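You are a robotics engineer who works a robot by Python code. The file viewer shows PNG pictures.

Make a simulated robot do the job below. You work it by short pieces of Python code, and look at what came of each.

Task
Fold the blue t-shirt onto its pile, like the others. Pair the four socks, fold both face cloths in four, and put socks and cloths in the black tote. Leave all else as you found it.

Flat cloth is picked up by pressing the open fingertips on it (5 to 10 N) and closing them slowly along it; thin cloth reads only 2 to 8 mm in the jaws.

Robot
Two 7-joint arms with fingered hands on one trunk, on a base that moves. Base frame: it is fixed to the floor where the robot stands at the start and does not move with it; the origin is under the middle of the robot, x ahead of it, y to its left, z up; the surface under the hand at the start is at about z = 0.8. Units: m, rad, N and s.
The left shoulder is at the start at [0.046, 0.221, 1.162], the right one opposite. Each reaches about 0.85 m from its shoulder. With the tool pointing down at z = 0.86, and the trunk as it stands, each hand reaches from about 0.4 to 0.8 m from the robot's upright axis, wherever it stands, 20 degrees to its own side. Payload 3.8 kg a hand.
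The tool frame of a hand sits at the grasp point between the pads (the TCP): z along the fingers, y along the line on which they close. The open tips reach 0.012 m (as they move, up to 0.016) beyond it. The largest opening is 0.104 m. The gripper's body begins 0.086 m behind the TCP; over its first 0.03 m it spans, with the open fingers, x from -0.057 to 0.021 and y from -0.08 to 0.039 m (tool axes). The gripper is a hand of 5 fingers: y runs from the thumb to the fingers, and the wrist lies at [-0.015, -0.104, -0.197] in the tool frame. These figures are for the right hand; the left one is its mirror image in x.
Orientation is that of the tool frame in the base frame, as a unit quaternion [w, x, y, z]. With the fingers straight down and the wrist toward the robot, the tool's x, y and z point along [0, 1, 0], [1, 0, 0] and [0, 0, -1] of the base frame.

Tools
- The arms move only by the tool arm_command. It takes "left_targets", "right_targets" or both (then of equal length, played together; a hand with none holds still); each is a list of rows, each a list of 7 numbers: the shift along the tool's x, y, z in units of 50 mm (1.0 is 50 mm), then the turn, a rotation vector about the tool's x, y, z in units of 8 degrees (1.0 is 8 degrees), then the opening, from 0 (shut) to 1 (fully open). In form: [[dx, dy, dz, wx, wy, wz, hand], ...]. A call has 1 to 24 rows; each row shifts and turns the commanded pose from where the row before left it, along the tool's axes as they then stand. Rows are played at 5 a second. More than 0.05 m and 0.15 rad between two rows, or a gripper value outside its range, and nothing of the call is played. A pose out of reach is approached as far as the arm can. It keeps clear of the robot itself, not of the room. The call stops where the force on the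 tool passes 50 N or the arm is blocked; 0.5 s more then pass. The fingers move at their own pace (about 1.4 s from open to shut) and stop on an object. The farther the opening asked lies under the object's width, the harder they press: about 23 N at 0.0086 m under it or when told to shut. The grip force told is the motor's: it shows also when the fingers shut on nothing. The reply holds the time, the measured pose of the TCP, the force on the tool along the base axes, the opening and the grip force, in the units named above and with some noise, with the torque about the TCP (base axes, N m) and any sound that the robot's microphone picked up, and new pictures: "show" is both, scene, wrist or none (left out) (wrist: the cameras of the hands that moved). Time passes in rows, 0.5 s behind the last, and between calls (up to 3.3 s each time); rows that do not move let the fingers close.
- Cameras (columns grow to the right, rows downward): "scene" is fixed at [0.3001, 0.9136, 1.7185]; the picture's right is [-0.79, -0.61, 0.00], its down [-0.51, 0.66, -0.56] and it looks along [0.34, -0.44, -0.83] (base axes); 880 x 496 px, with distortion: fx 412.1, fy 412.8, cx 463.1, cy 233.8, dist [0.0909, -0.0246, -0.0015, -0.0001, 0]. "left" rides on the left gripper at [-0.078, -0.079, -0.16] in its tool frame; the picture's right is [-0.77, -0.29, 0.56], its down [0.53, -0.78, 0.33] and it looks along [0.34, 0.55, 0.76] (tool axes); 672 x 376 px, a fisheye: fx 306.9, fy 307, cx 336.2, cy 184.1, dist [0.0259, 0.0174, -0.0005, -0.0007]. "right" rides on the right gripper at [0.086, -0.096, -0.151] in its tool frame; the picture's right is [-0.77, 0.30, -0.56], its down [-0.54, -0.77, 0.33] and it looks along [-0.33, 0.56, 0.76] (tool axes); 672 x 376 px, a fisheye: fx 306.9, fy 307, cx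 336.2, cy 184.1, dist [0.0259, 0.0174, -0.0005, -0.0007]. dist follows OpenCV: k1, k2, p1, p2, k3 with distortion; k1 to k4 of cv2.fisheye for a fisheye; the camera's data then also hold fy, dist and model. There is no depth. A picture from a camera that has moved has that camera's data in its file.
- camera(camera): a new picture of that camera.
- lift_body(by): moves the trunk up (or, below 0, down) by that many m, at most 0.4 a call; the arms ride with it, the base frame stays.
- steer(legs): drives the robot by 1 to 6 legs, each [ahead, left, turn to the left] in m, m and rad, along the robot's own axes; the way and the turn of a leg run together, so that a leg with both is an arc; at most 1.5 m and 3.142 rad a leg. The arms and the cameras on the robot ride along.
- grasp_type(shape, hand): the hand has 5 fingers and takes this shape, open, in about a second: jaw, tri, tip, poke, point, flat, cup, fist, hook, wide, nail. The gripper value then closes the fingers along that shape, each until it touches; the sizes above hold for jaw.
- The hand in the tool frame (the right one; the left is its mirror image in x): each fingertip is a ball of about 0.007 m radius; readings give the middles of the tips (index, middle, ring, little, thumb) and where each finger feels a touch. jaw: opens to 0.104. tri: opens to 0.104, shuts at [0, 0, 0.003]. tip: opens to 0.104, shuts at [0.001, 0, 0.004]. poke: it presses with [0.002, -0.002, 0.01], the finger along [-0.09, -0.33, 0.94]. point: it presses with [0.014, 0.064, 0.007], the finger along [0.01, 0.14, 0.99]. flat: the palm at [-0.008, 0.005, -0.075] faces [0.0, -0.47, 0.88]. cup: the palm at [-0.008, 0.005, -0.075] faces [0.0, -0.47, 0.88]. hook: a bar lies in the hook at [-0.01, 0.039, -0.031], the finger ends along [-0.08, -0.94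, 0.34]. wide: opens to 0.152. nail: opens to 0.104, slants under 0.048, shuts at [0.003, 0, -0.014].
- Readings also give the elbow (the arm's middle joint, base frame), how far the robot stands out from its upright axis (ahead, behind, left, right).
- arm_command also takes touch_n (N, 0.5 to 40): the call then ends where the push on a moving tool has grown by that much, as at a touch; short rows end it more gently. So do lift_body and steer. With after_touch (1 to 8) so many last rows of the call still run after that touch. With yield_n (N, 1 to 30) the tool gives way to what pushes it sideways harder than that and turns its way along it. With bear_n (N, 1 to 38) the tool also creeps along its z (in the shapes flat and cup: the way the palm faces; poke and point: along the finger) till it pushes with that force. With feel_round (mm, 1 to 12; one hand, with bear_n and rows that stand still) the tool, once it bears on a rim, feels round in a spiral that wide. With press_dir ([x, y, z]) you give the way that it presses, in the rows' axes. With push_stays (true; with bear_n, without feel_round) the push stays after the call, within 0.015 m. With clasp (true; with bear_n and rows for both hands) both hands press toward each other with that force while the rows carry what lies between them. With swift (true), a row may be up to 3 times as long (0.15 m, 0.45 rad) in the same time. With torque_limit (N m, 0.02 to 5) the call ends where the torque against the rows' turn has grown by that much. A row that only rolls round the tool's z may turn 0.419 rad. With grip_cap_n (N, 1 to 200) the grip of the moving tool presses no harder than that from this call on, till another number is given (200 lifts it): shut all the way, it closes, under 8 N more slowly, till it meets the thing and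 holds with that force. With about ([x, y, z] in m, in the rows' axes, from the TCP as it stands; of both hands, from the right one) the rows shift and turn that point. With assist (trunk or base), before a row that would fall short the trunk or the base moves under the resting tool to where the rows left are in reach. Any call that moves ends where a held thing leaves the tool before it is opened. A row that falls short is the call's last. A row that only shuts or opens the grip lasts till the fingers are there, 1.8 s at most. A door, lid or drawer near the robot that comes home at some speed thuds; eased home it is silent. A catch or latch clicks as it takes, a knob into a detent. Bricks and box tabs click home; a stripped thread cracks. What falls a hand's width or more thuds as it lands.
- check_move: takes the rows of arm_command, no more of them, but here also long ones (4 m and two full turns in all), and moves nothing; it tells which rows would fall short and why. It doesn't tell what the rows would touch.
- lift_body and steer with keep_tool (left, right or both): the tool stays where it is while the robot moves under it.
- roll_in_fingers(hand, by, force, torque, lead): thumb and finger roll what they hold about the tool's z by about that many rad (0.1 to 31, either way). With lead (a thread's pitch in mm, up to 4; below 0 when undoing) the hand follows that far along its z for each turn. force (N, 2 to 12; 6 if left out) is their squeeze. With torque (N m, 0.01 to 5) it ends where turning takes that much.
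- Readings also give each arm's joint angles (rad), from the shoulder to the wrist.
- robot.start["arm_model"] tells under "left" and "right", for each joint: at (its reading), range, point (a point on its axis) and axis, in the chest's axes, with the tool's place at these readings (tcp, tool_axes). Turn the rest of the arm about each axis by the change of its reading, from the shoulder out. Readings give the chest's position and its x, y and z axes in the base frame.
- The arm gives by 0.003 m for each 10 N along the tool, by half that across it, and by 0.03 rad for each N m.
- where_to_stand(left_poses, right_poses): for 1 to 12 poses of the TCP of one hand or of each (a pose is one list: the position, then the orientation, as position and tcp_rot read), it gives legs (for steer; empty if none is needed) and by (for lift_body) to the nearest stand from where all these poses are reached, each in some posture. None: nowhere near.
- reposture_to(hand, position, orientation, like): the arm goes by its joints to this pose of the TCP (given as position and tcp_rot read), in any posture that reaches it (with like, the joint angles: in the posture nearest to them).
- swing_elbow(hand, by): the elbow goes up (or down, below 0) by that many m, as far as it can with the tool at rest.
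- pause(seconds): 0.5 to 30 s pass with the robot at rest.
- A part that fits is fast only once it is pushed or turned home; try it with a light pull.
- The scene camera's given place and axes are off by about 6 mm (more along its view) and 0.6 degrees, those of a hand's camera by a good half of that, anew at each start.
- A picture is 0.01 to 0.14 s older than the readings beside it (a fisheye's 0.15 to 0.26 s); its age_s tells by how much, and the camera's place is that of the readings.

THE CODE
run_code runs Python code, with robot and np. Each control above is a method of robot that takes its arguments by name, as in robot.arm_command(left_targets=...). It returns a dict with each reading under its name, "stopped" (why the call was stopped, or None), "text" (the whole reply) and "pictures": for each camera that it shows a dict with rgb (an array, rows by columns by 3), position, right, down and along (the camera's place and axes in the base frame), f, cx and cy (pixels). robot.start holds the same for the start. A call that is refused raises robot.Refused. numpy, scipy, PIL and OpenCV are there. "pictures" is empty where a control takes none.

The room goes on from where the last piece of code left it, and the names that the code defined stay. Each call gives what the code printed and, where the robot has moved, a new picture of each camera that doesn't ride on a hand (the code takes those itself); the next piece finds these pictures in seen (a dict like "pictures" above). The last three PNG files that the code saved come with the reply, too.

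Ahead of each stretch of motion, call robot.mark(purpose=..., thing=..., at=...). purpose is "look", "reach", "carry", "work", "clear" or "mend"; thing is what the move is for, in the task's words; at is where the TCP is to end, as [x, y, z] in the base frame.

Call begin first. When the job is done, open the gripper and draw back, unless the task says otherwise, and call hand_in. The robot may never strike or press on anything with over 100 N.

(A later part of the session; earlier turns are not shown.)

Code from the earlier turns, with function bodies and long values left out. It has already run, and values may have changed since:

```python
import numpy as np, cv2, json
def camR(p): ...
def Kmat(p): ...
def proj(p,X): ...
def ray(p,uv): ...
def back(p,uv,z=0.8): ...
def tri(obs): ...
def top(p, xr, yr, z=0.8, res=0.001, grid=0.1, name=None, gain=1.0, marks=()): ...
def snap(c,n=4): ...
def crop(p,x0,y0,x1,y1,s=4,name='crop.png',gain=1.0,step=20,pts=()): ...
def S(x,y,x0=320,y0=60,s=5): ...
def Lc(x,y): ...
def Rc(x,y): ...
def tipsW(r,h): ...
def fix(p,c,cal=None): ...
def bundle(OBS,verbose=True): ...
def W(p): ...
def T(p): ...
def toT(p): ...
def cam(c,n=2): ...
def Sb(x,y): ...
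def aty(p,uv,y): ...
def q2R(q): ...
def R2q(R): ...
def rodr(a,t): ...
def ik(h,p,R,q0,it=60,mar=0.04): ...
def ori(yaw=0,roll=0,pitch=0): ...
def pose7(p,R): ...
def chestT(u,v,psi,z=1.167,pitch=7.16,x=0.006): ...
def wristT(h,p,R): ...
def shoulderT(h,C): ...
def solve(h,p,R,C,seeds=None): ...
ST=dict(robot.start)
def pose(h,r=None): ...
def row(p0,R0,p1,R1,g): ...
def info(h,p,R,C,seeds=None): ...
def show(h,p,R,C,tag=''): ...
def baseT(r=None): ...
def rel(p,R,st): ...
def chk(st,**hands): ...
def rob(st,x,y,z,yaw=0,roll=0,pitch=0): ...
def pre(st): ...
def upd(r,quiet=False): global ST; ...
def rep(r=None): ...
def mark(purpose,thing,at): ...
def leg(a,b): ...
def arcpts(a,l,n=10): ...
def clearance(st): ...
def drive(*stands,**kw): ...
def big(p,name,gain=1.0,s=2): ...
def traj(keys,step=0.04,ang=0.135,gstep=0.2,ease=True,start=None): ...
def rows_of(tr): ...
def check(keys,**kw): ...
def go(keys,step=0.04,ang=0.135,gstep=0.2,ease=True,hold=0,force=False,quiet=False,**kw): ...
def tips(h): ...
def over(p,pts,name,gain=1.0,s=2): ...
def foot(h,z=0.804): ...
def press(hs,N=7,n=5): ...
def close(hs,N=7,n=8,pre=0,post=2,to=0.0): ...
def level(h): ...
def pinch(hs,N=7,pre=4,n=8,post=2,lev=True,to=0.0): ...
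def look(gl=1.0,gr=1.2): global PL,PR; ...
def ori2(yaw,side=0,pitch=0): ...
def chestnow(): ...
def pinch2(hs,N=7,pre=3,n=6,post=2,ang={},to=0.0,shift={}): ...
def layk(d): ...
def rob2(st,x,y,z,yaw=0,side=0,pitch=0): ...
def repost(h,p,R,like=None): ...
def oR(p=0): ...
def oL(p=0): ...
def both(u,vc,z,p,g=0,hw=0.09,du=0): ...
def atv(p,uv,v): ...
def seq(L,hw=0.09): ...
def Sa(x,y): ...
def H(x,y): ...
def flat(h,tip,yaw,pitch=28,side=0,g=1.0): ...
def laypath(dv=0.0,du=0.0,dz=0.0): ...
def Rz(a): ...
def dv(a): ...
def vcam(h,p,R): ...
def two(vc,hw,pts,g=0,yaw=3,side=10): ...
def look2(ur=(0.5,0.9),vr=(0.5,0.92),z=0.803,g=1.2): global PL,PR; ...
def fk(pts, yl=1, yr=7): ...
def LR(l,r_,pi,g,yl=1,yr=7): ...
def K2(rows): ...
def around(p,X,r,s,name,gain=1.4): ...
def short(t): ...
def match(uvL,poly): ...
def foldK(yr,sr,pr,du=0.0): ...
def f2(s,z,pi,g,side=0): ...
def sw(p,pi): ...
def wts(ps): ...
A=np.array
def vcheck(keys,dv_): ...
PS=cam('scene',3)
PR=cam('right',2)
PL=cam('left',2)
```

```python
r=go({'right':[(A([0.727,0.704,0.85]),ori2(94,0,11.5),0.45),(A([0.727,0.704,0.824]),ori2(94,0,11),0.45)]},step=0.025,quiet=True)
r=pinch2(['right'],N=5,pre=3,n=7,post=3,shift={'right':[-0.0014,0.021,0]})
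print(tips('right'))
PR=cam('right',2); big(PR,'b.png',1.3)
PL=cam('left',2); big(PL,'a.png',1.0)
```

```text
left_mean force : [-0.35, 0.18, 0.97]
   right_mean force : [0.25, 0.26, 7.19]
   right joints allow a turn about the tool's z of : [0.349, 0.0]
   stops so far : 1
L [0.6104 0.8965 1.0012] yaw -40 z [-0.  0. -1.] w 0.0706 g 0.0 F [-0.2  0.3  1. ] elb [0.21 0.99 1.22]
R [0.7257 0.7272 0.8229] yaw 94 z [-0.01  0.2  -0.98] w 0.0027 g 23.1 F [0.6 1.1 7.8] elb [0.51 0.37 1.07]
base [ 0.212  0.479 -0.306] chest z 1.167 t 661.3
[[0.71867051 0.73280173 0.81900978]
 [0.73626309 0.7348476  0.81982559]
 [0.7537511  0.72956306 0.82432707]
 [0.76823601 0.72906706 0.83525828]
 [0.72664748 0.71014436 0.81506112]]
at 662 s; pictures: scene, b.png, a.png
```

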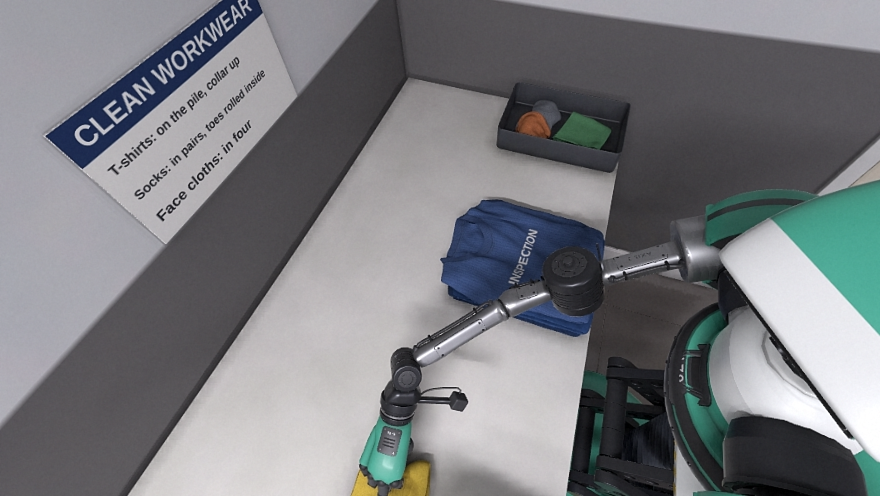

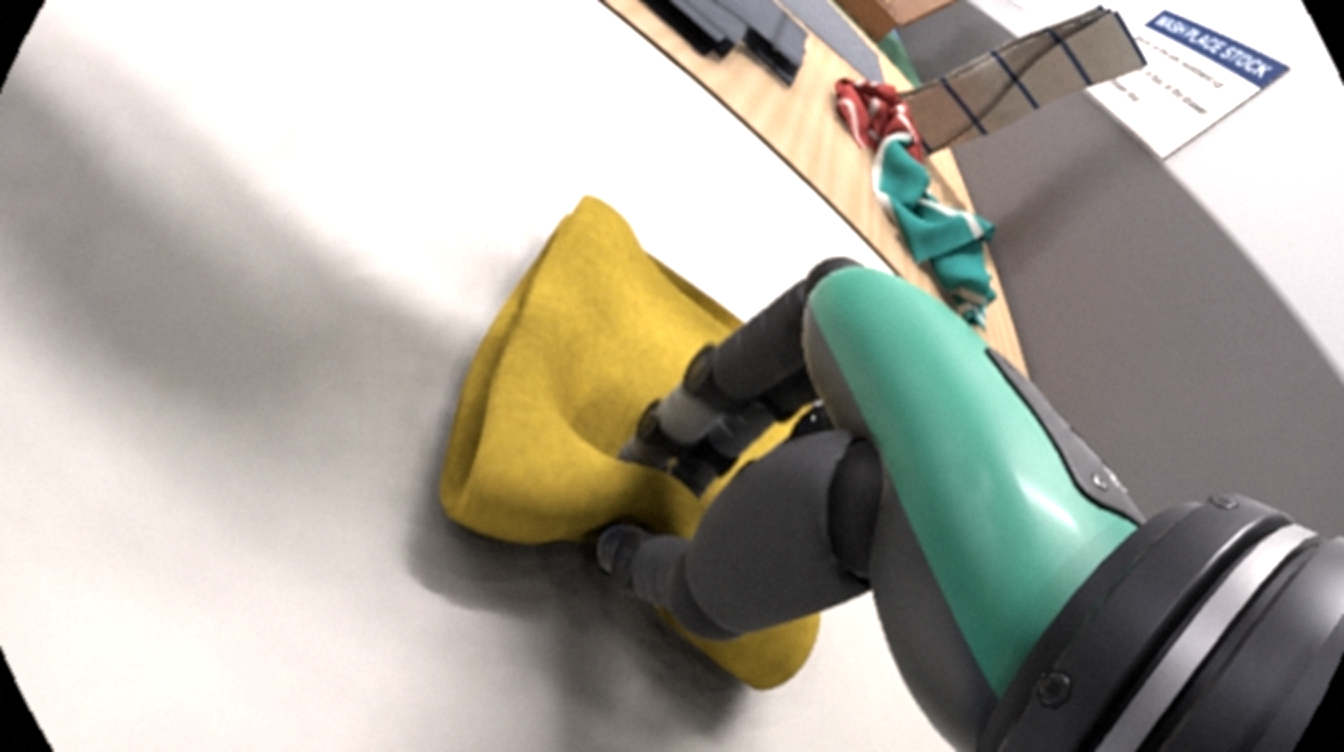

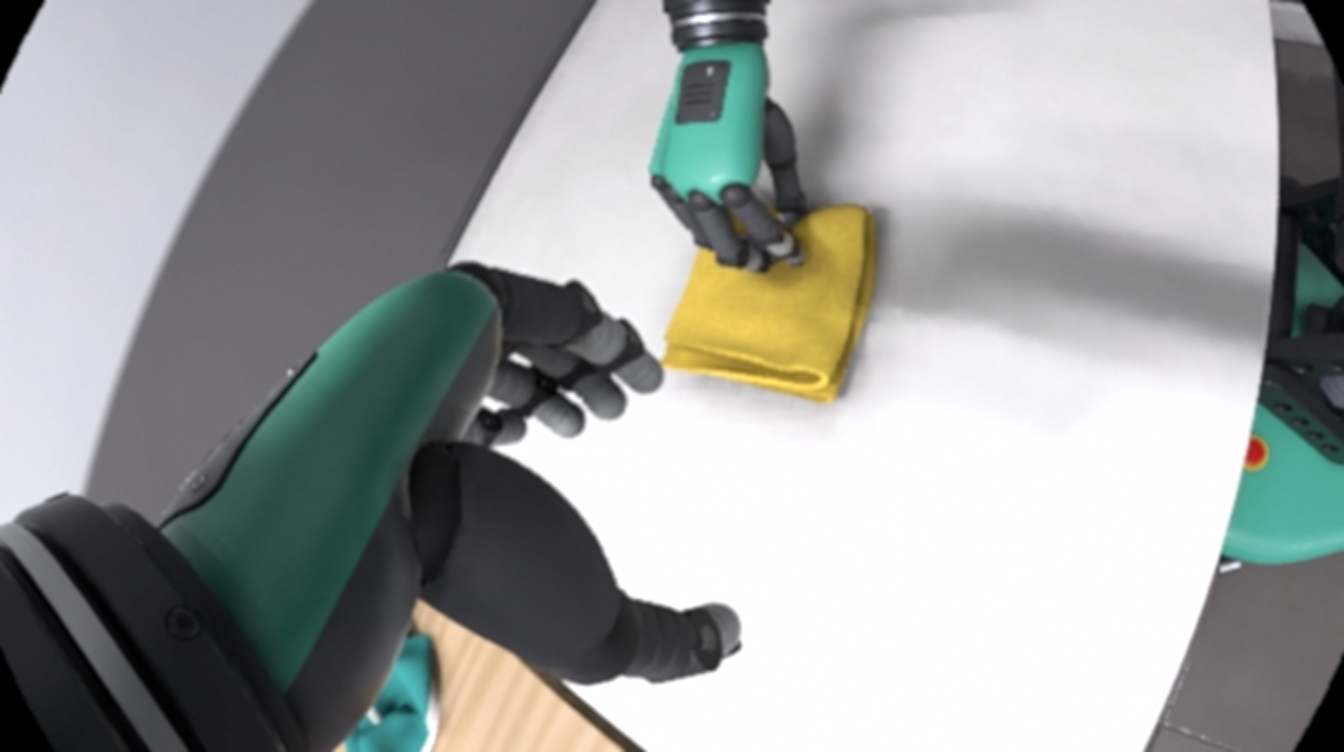

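```python
mark('carry','yellow face cloth',(0.525,-0.32,0.855))
r=go({'right':[(A([0.725,0.728,0.86]),ori2(94,0,15),0.0),(A([0.722,0.724,0.93]),ori2(93,0,22),0.0),(A([0.71,0.68,0.99]),ori2(91,0,25),0.0)]},step=0.022)
print(np.round(A(ST['right_fingertips']),4))
PR=cam('right',1); big(PR,'b.png',1.3)
PL=cam('left',1); big(PL,'c.png',1.0)
```

```text
right joints allow a turn about the tool's z of : [0.349, -0.873]
   stops so far : 1
L [0.6108 0.8966 1.001 ] yaw -40 z [-0.  0. -1.] w 0.0706 g 0.0 F [-0.9  0.6  0.3] elb [0.21 0.99 1.22]
R [0.7107 0.6801 0.9872] yaw 91 z [-0.01  0.41 -0.91] w 0.0000 g 23.1 F [-0.2 -1.  -0.3] elb [0.54 0.23 1.12]
base [ 0.212  0.479 -0.306] chest z 1.168 t 664.1
[[ 0.0077  0.0042  0.0049]
 [-0.0122  0.0053  0.0061]
 [-0.0282  0.0007  0.0003]
 [-0.0427  0.0013 -0.012 ]
 [ 0.0002 -0.016   0.0028]]
at 665 s; pictures: scene, b.png, c.png
```

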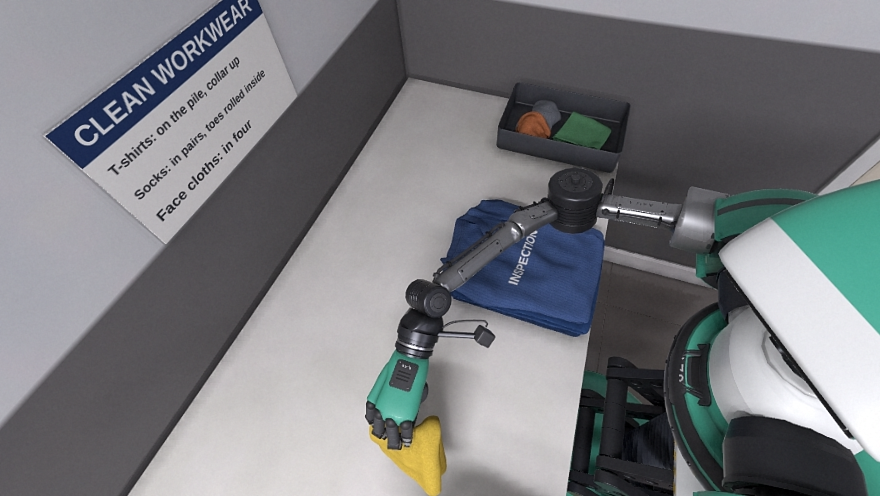

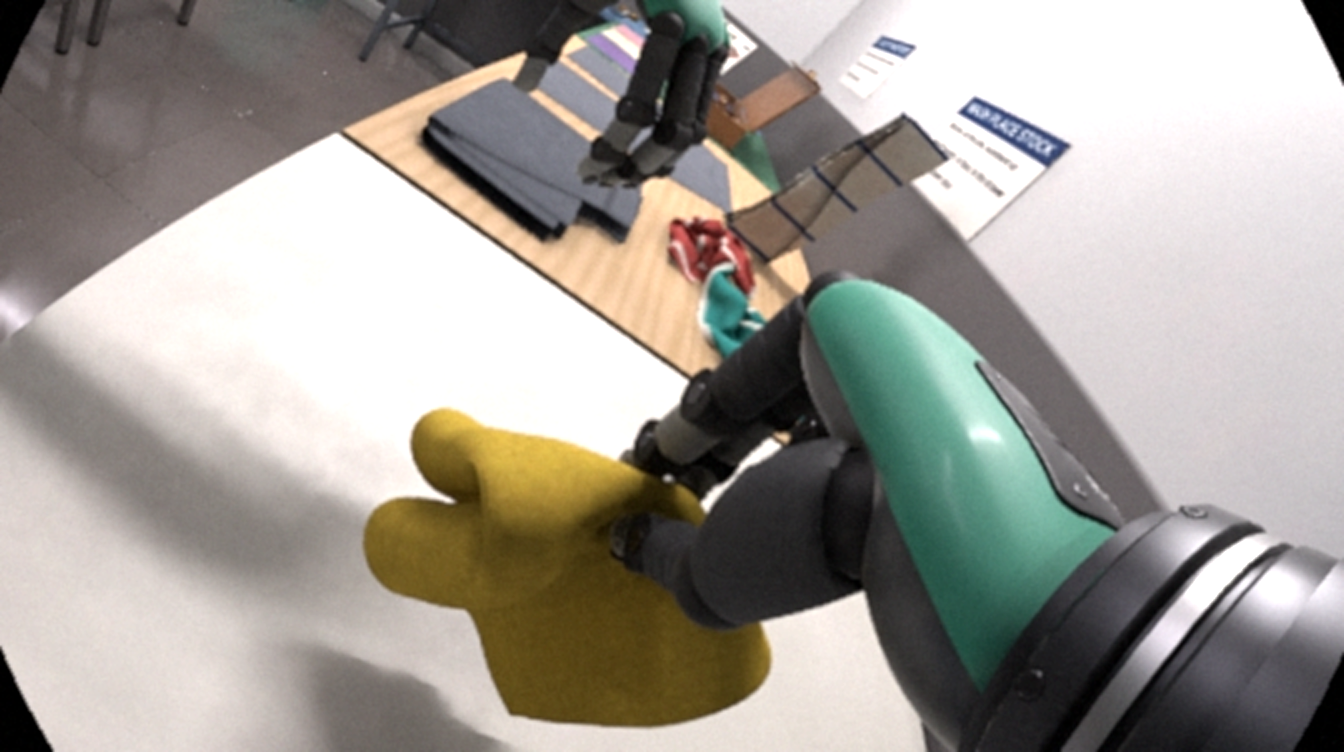

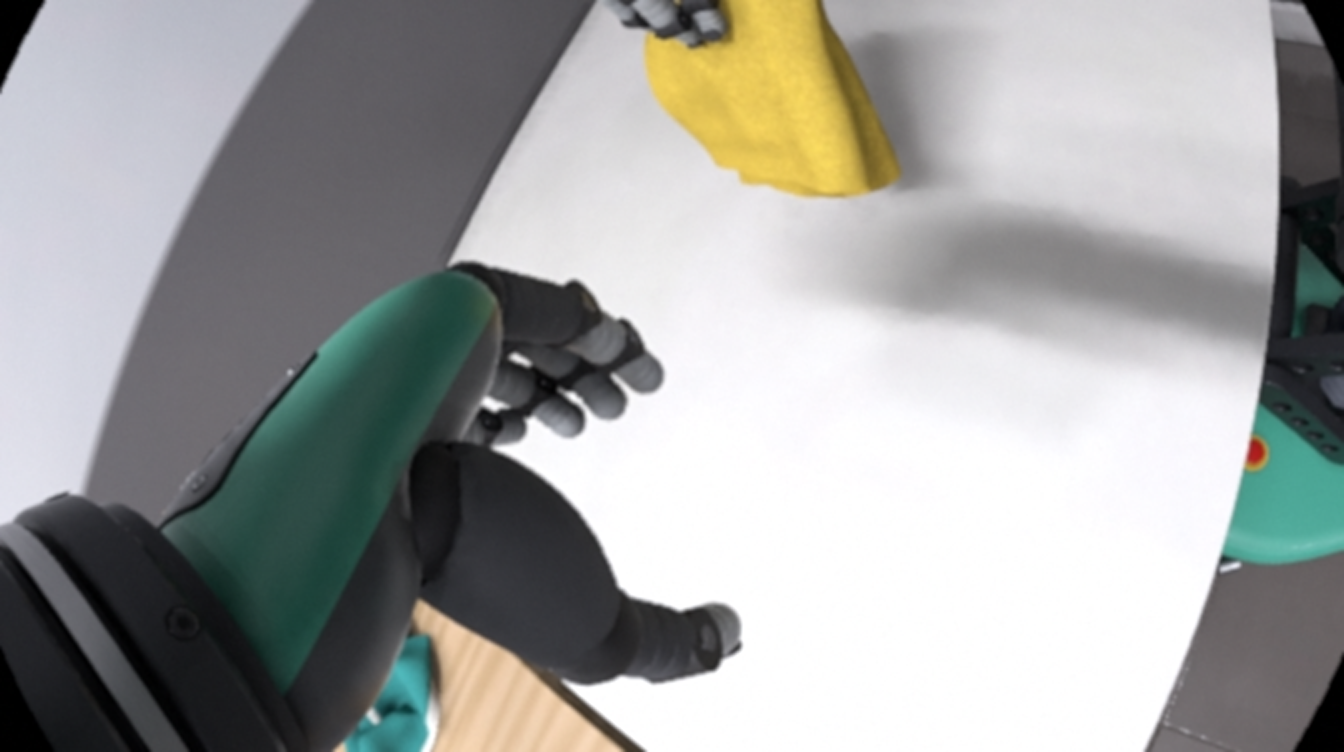

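```python
r=go({'right':[(A([0.67,0.50,1.02]),ori2(90,0,25),0.0),(A([0.565,0.13,1.02]),ori2(90,0,22),0.0)]},step=0.04,quiet=True)
print(ST['right_width'],np.round(A(ST['right_fingertips']),4),r['stopped'])
if not r['stopped']:
    r=drive((0.21,0.32,0.0))
    if not r['stopped']:
        r=go({'right':[(A([0.54,-0.065,0.985]),ori2(90,0,22),0.0),(A([0.528,-0.115,0.945]),ori2(90,0,21),0.0)]},step=0.03)
print(np.round(A(ST['right_fingertips']),4))
PR=cam('right',1); big(PR,'b.png',1.3)
PS=cam('scene',1); crop(PS,470,40,660,220,5,'a.png',1.3)
```

```text
0.0 [[ 0.0079  0.0033  0.004 ]
 [-0.0068  0.0048  0.0058]
 [-0.0282  0.0007  0.0003]
 [-0.0427  0.0013 -0.012 ]
 [ 0.0012 -0.0168  0.0035]] None
   stops so far : 1
L [0.6076 0.7333 1.0007] yaw -40 z [-0.  0. -1.] w 0.0706 g 0.0 F [-0.7  0.5  0.8] elb [0.21 0.82 1.22]
R [ 0.5636 -0.033   1.0184] yaw 90 z [-0.    0.38 -0.93] w 0.0000 g 23.2 F [-0.2 -1.  -0.5] elb [ 0.25 -0.2   1.17]
base [0.211 0.314 0.038] chest z 1.1663 t 671.4
   right joints allow a turn about the tool's z of : [2.094, -0.873]
   stops so far : 1
L [0.6077 0.733  1.0009] yaw -40 z [-0.  0. -1.] w 0.0706 g 0.1 F [-0.6  0.5  0.7] elb [0.21 0.82 1.22]
R [ 0.5282 -0.1157  0.9446] yaw 90 z [ 0.    0.36 -0.93] w 0.0000 g 23.1 F [ 0.4 -0.8 -0.2] elb [ 0.24 -0.2   1.18]
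base [0.211 0.314 0.038] chest z 1.1663 t 673.0
[[ 0.0079  0.0033  0.004 ]
 [-0.0068  0.0048  0.0058]
 [-0.0282  0.0007  0.0003]
 [-0.0427  0.0013 -0.012 ]
 [ 0.0012 -0.0168  0.0035]]
at 674 s; pictures: scene, b.png, a.png
```

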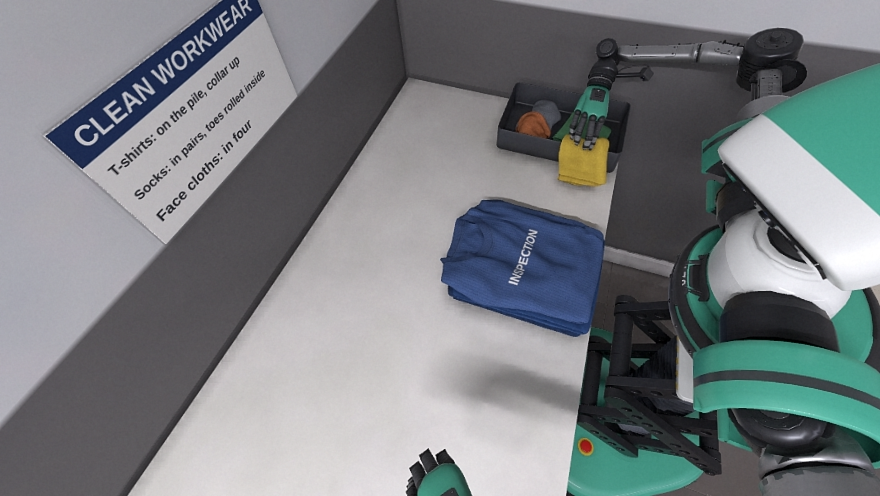

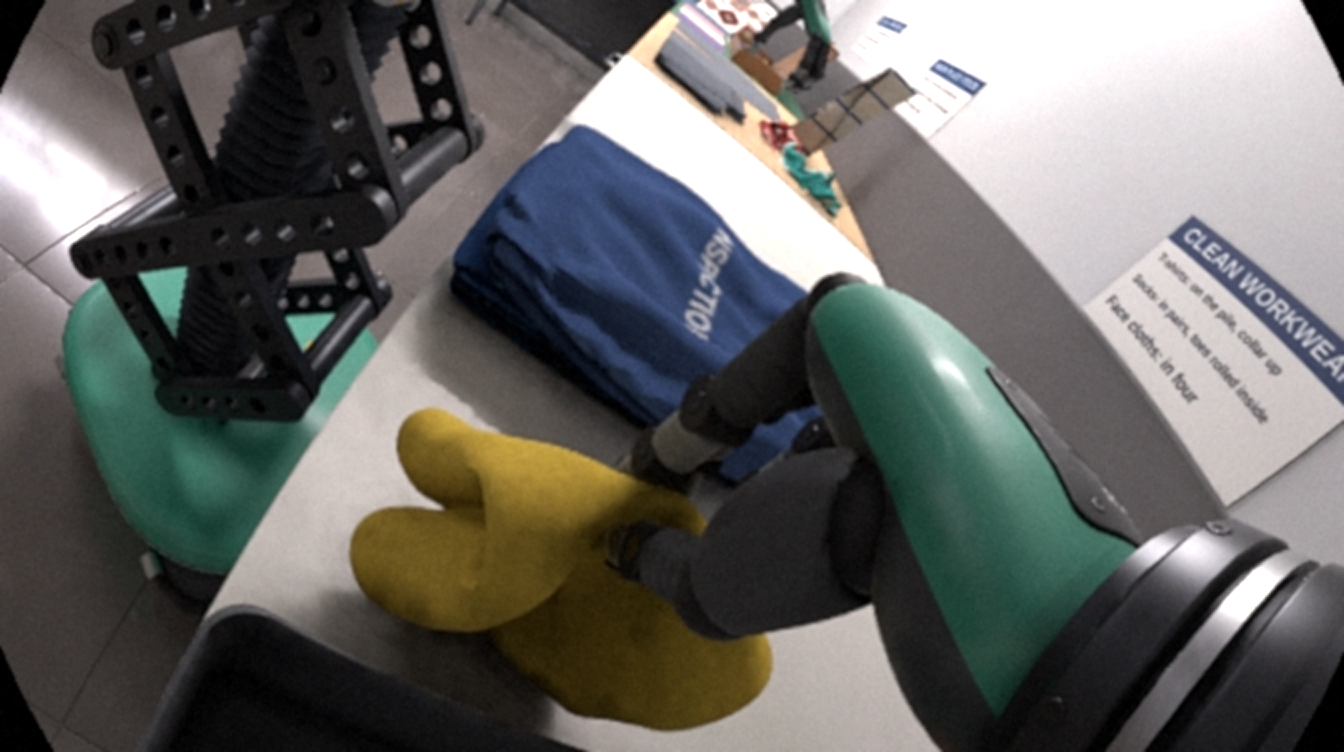

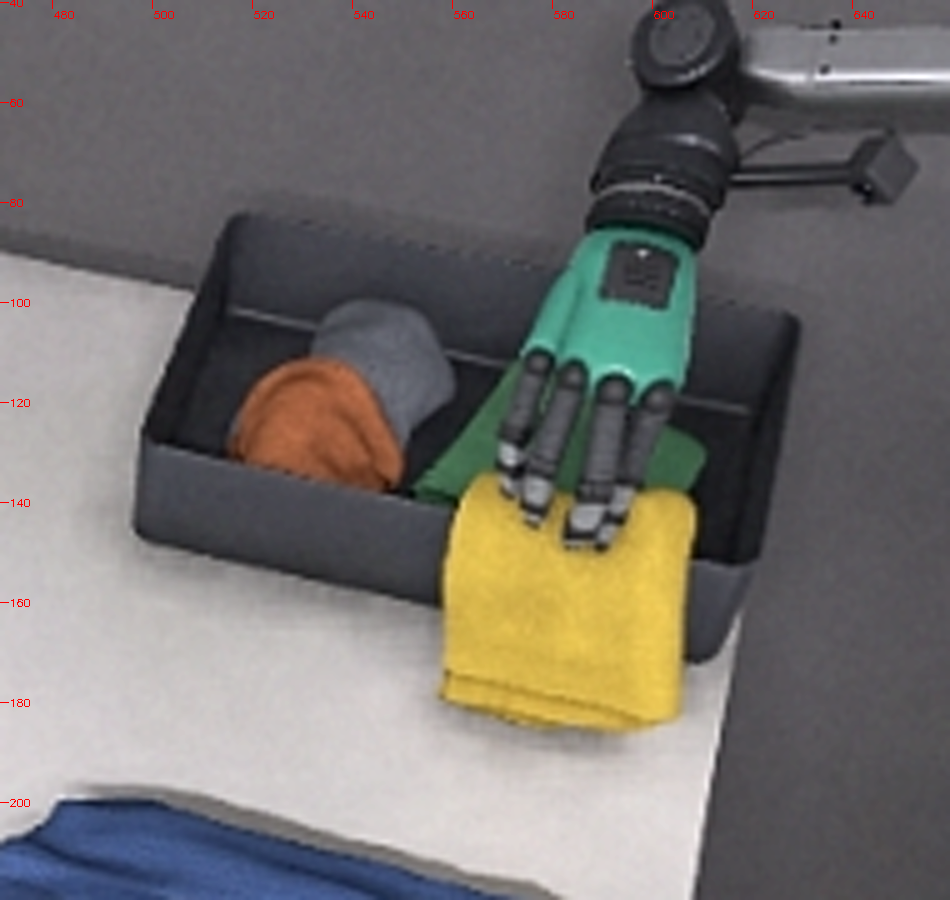

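```python
r=go({'right':[(A([0.529,-0.18,0.928]),ori2(90,0,17),0.0),(A([0.529,-0.235,0.903]),ori2(90,0,7),0.0),(A([0.529,-0.272,0.876]),ori2(90,0,-3),0.0)]},step=0.018)
PR=cam('right',1); big(PR,'b.png',1.6)
PS=cam('scene',1); crop(PS,470,20,660,200,5,'a.png',1.3)
top(PR,(0.40,0.68),(-0.43,-0.14),0.85,0.0004,0.02,'c.png',1.6)
```

```text
right joints allow a turn about the tool's z of : [2.269, -1.222]
   stops so far : 1
L [0.6078 0.7329 1.0008] yaw -40 z [-0.  0. -1.] w 0.0706 g 0.1 F [-0.3  0.6  1. ] elb [0.21 0.82 1.22]
R [ 0.529  -0.2715  0.8761] yaw 90 z [-0.   -0.05 -1.  ] w 0.0000 g 22.9 F [-0.2 -0.2  0.1] elb [ 0.27 -0.2   1.16]
base [0.211 0.314 0.038] chest z 1.1663 t 676.2
at 676 s; pictures: scene, b.png, a.png, c.png
```

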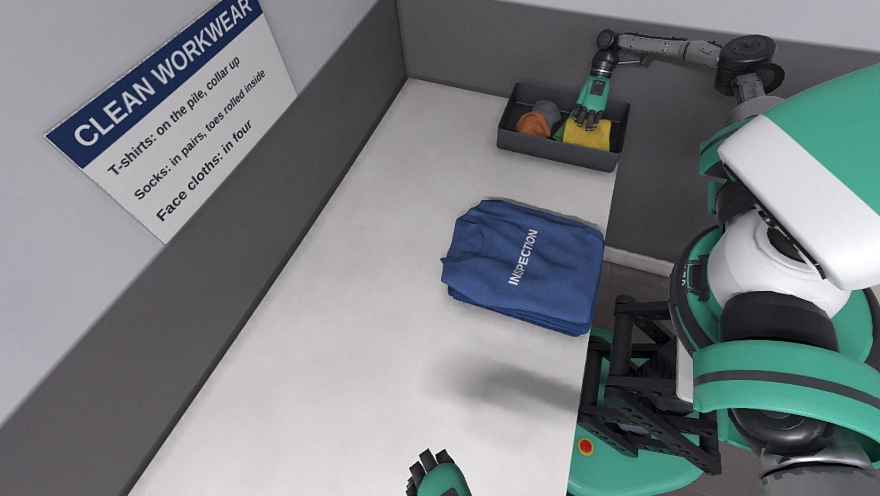

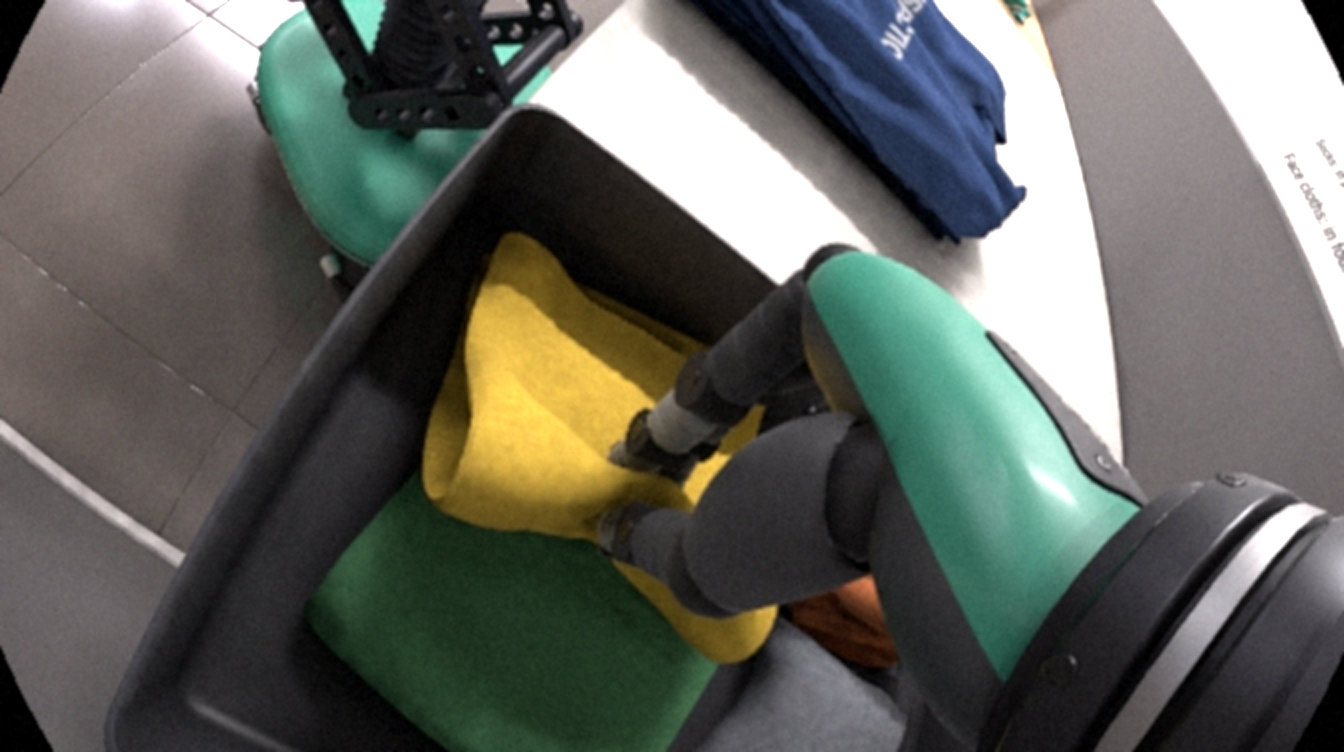

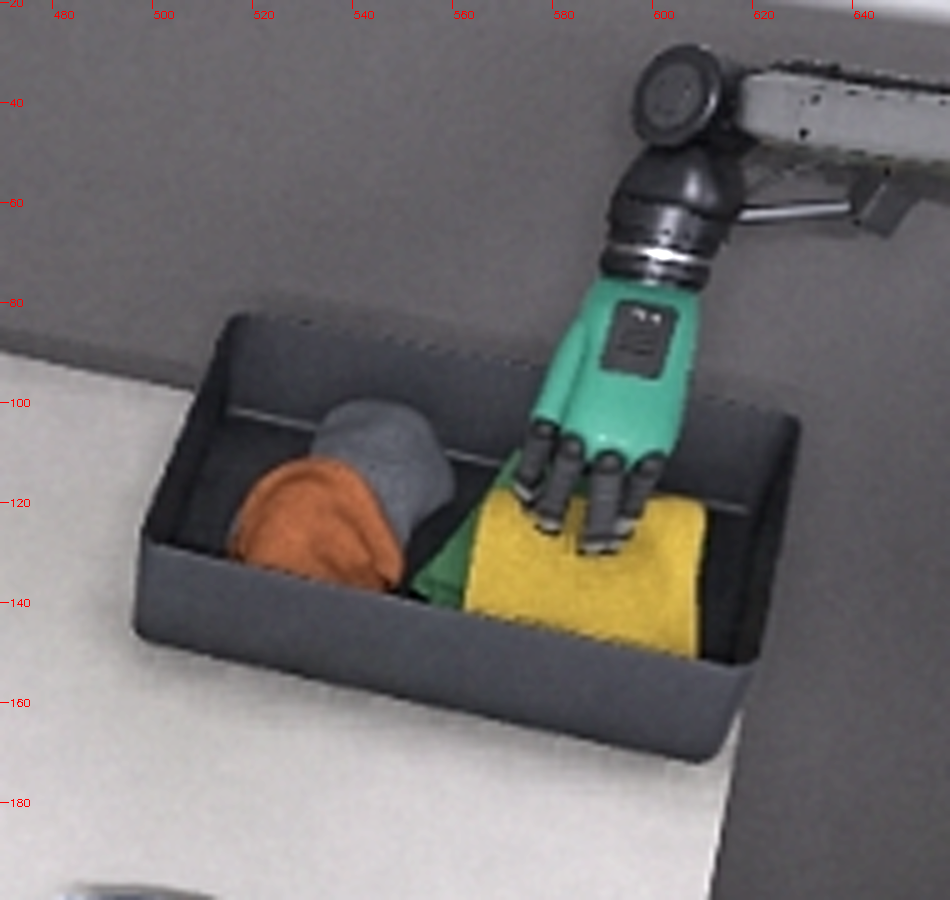

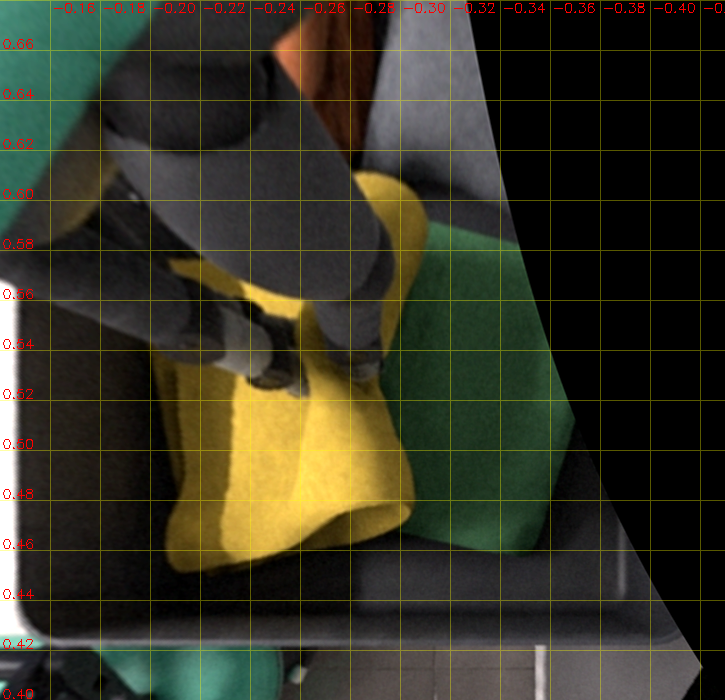

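```python
r=go({'right':[(A([0.53,-0.296,0.864]),ori2(87,0,-9),0.0),(A([0.531,-0.316,0.852]),ori2(84,0,-15),0.0)]},step=0.014)
PR=cam('right',1); big(PR,'b.png',1.6)
PS=cam('scene',1); crop(PS,470,20,660,200,5,'a.png',1.3)
top(PR,(0.40,0.68),(-0.43,-0.14),0.85,0.0004,0.02,'c.png',1.6)
```

```text
right joints allow a turn about the tool's z of : [1.396, -1.396]
   stops so far : 1
L [0.6075 0.7334 1.0008] yaw -40 z [-0.  0. -1.] w 0.0706 g 0.2 F [-0.3  0.5  0.6] elb [0.21 0.82 1.22]
R [ 0.5311 -0.3161  0.8529] yaw 84 z [-0.02 -0.26 -0.97] w 0.0000 g 22.7 F [-0.3  0.9  1.2] elb [ 0.27 -0.2   1.16]
base [0.211 0.314 0.038] chest z 1.1663 t 677.6
at 678 s; pictures: scene, b.png, a.png, c.png
```

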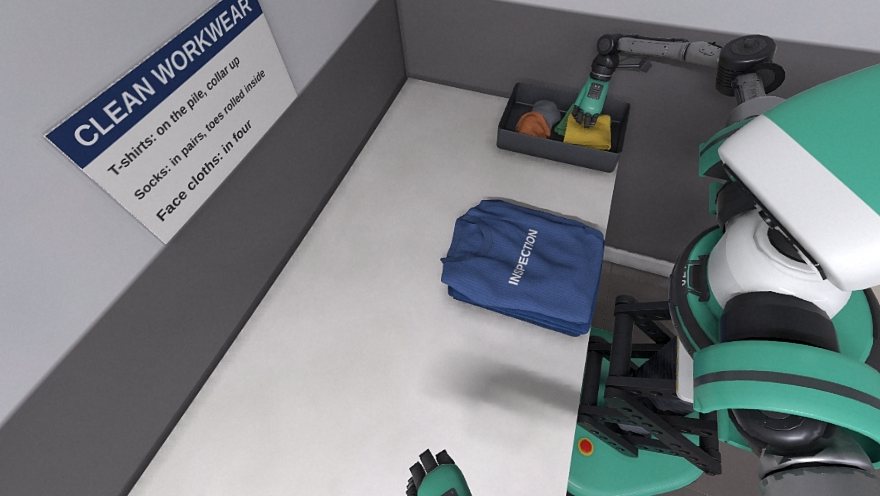

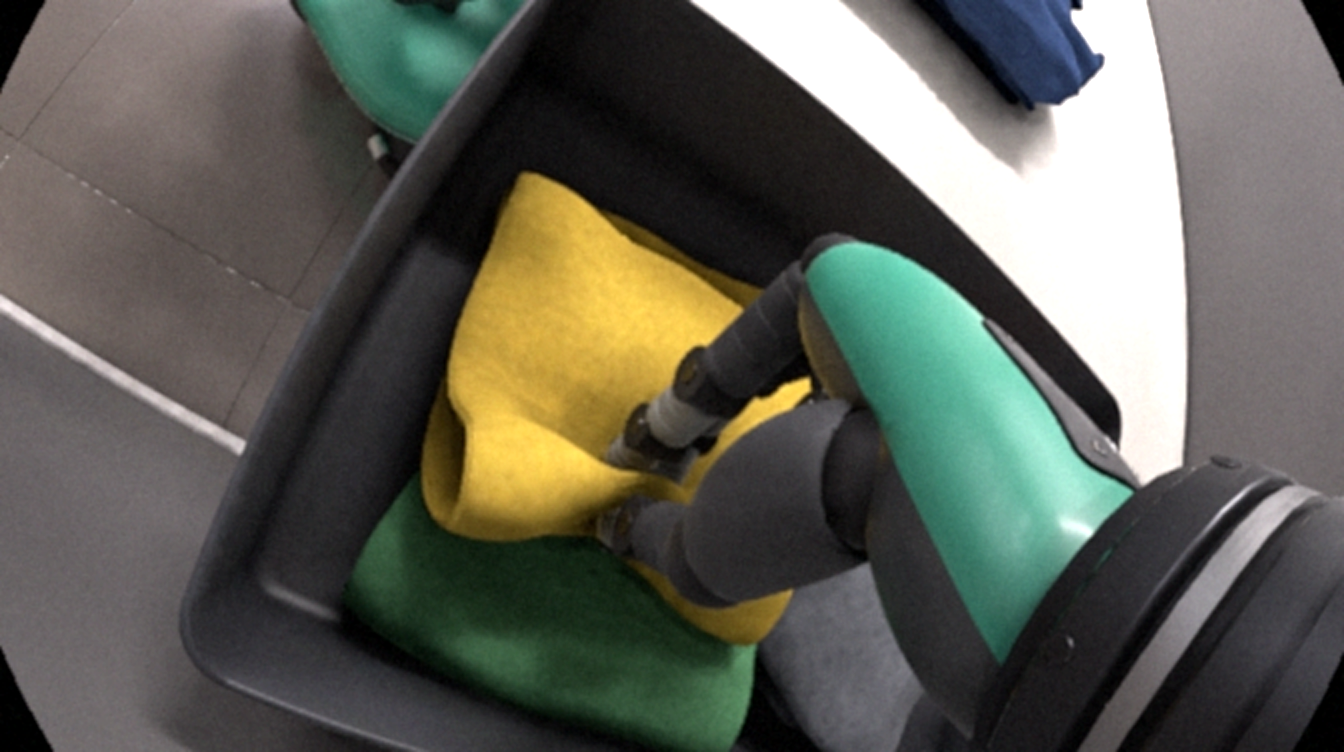

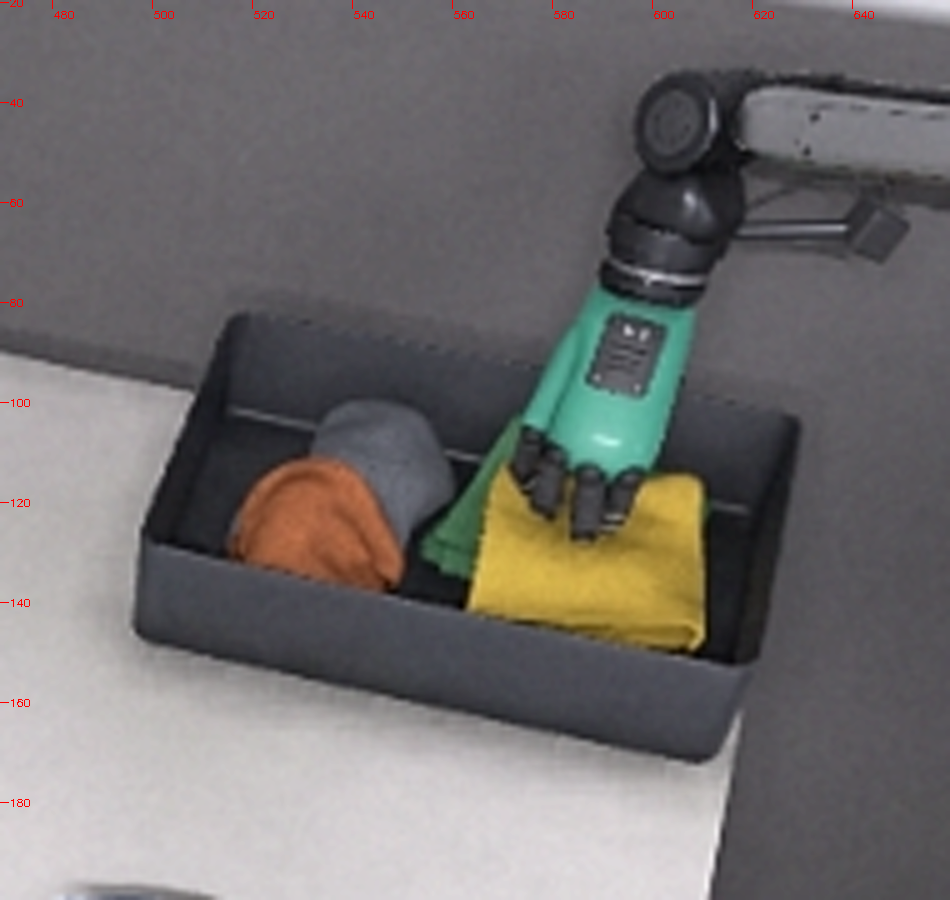

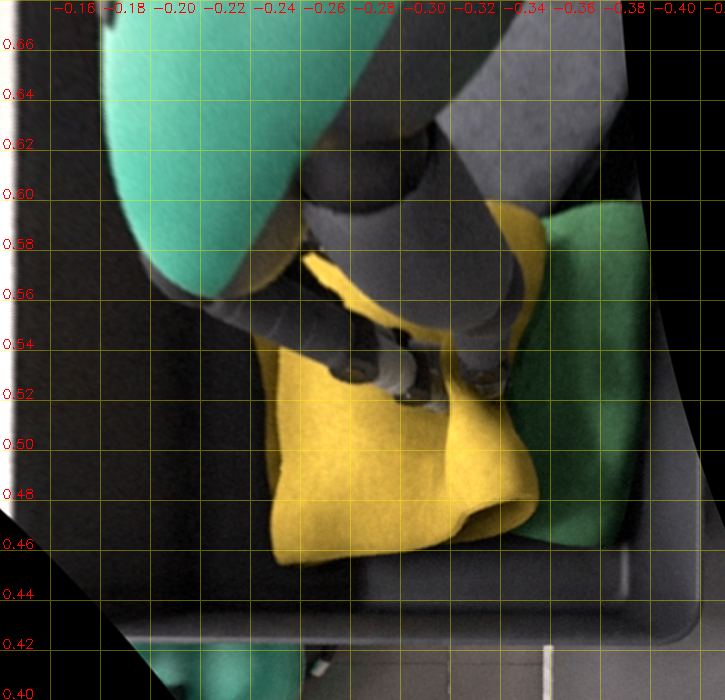

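```python
PR=cam('right',4); PS=cam('scene',5)
crop(PR,120,200,440,376,4,'b.png',2.4)
crop(PS,535,85,630,160,11,'a.png',1.4)
for n,uv in dict(gc1=(553.5,130.5),gc2=(556,127),gsp=(573,104),gnear=(612,122),yc=(610.5,148),ysp=(610,115)).items():
    print(n,[np.round(back(PS,uv,z),3) for z in (0.81,0.83,0.85,0.87)])
for n,uv in dict(gn=(173,300),gf=(376,350),gmid=(280,358),yc=(263,87),ysp=(225,262)).items():
    print(n,[np.round(back(PR,uv,z),3) for z in (0.81,0.83,0.85,0.87)])
```

```text
gc1 [array([ 0.633, -0.298,  0.81 ]), array([ 0.632, -0.275,  0.83 ]), array([ 0.631, -0.252,  0.85 ]), array([ 0.63 , -0.228,  0.87 ])]
gc2 [array([ 0.628, -0.316,  0.81 ]), array([ 0.628, -0.293,  0.83 ]), array([ 0.627, -0.269,  0.85 ]), array([ 0.626, -0.246,  0.87 ])]
gsp [array([ 0.597, -0.443,  0.81 ]), array([ 0.596, -0.416,  0.83 ]), array([ 0.596, -0.39 ,  0.85 ]), array([ 0.596, -0.363,  0.87 ])]
gnear [array([ 0.463, -0.39 ,  0.81 ]), array([ 0.466, -0.365,  0.83 ]), array([ 0.468, -0.34 ,  0.85 ]), array([ 0.471, -0.315,  0.87 ])]
yc [array([ 0.452, -0.271,  0.81 ]), array([ 0.455, -0.249,  0.83 ]), array([ 0.458, -0.226,  0.85 ]), array([ 0.461, -0.204,  0.87 ])]
ysp [array([ 0.473, -0.422,  0.81 ]), array([ 0.476, -0.396,  0.83 ]), array([ 0.478, -0.37 ,  0.85 ]), array([ 0.481, -0.344,  0.87 ])]
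gn [array([ 0.465, -0.394,  0.81 ]), array([ 0.464, -0.389,  0.83 ]), array([ 0.463, -0.384,  0.85 ]), array([ 0.462, -0.379,  0.87 ])]
gf [array([ 0.635, -0.384,  0.81 ]), array([ 0.617, -0.38 ,  0.83 ]), array([ 0.6  , -0.376,  0.85 ]), array([ 0.583, -0.372,  0.87 ])]
gmid [array([ 0.552, -0.409,  0.81 ]), array([ 0.543, -0.403,  0.83 ]), array([ 0.533, -0.397,  0.85 ]), array([ 0.524, -0.39 ,  0.87 ])]
yc [array([ 0.457, -0.23 ,  0.81 ]), array([ 0.457, -0.241,  0.83 ]), array([ 0.456, -0.251,  0.85 ]), array([ 0.456, -0.262,  0.87 ])]
ysp [array([ 0.488, -0.356,  0.81 ]), array([ 0.485, -0.355,  0.83 ]), array([ 0.481, -0.354,  0.85 ]), array([ 0.478, -0.352,  0.87 ])]
at 678 s; pictures: b.png, a.png
```

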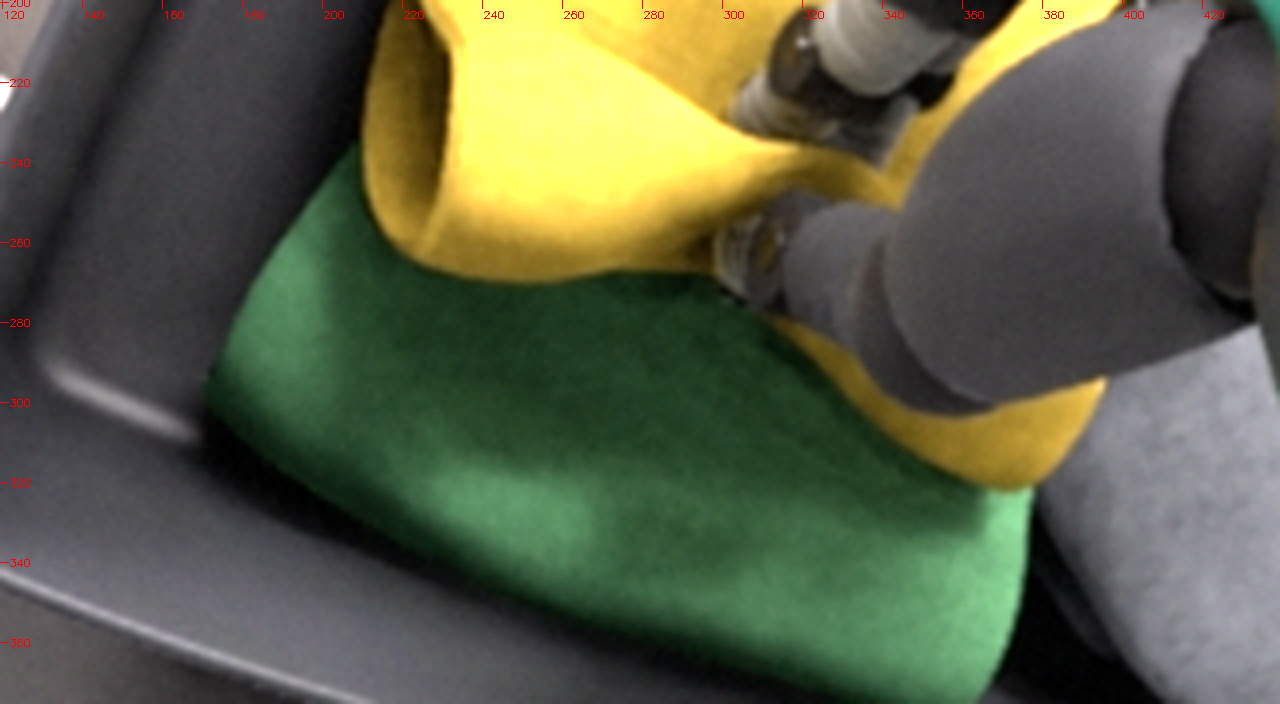

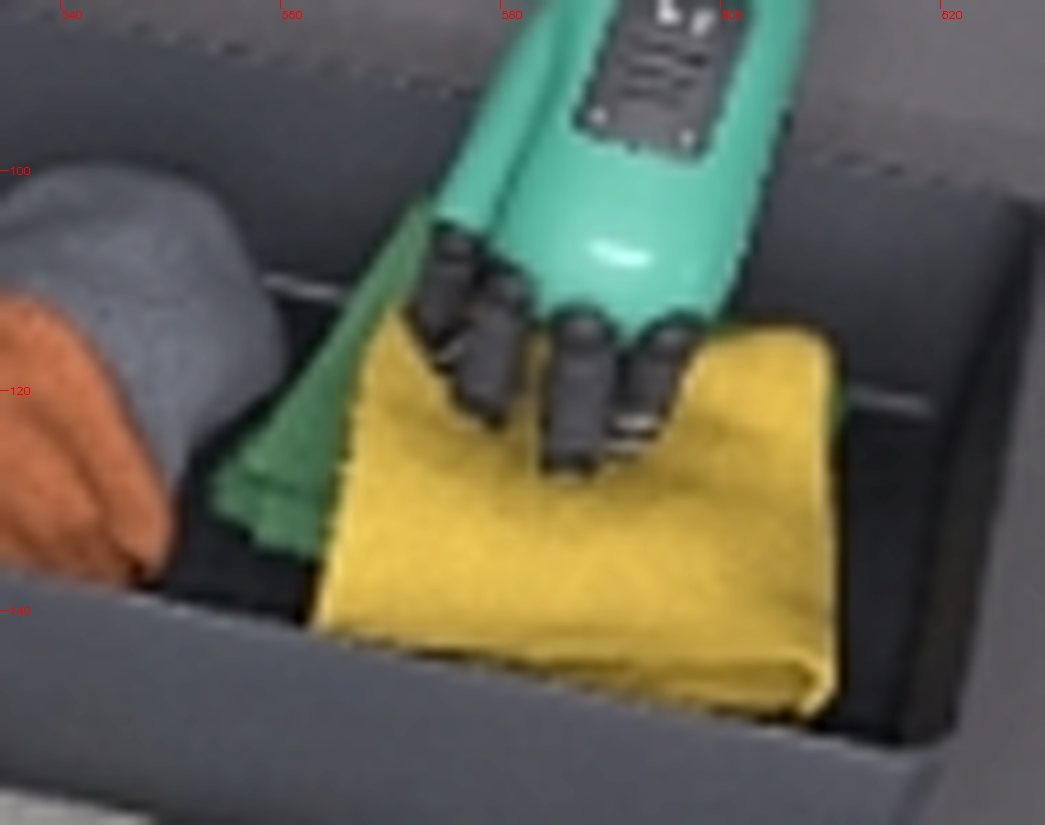

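```python
mark('mend','face cloths',(0.529,-0.288,0.845))
r=go({'right':[(A([0.531,-0.312,0.846]),ori2(84,0,-13),0.0),(A([0.529,-0.287,0.845]),ori2(85,0,-7),0.0)]},step=0.008)
PR=cam('right',3); big(PR,'b.png',1.7)
PS=cam('scene',4); crop(PS,535,85,630,160,11,'a.png',1.4)
top(PR,(0.40,0.68),(-0.43,-0.14),0.835,0.0004,0.02,'c.png',1.6)
```

```text
right joints allow a turn about the tool's z of : [1.571, -1.222]
   stops so far : 1
L [0.6073 0.7333 1.0008] yaw -40 z [-0.  0. -1.] w 0.0706 g 0.1 F [-0.8  0.7  0.6] elb [0.21 0.82 1.22]
R [ 0.5287 -0.2874  0.8456] yaw 85 z [-0.01 -0.13 -0.99] w 0.0000 g 23.0 F [ 0.2 -2.   5.1] elb [ 0.27 -0.2   1.16]
base [0.211 0.314 0.038] chest z 1.1663 t 679.1
at 679 s; pictures: scene, b.png, a.png, c.png
```

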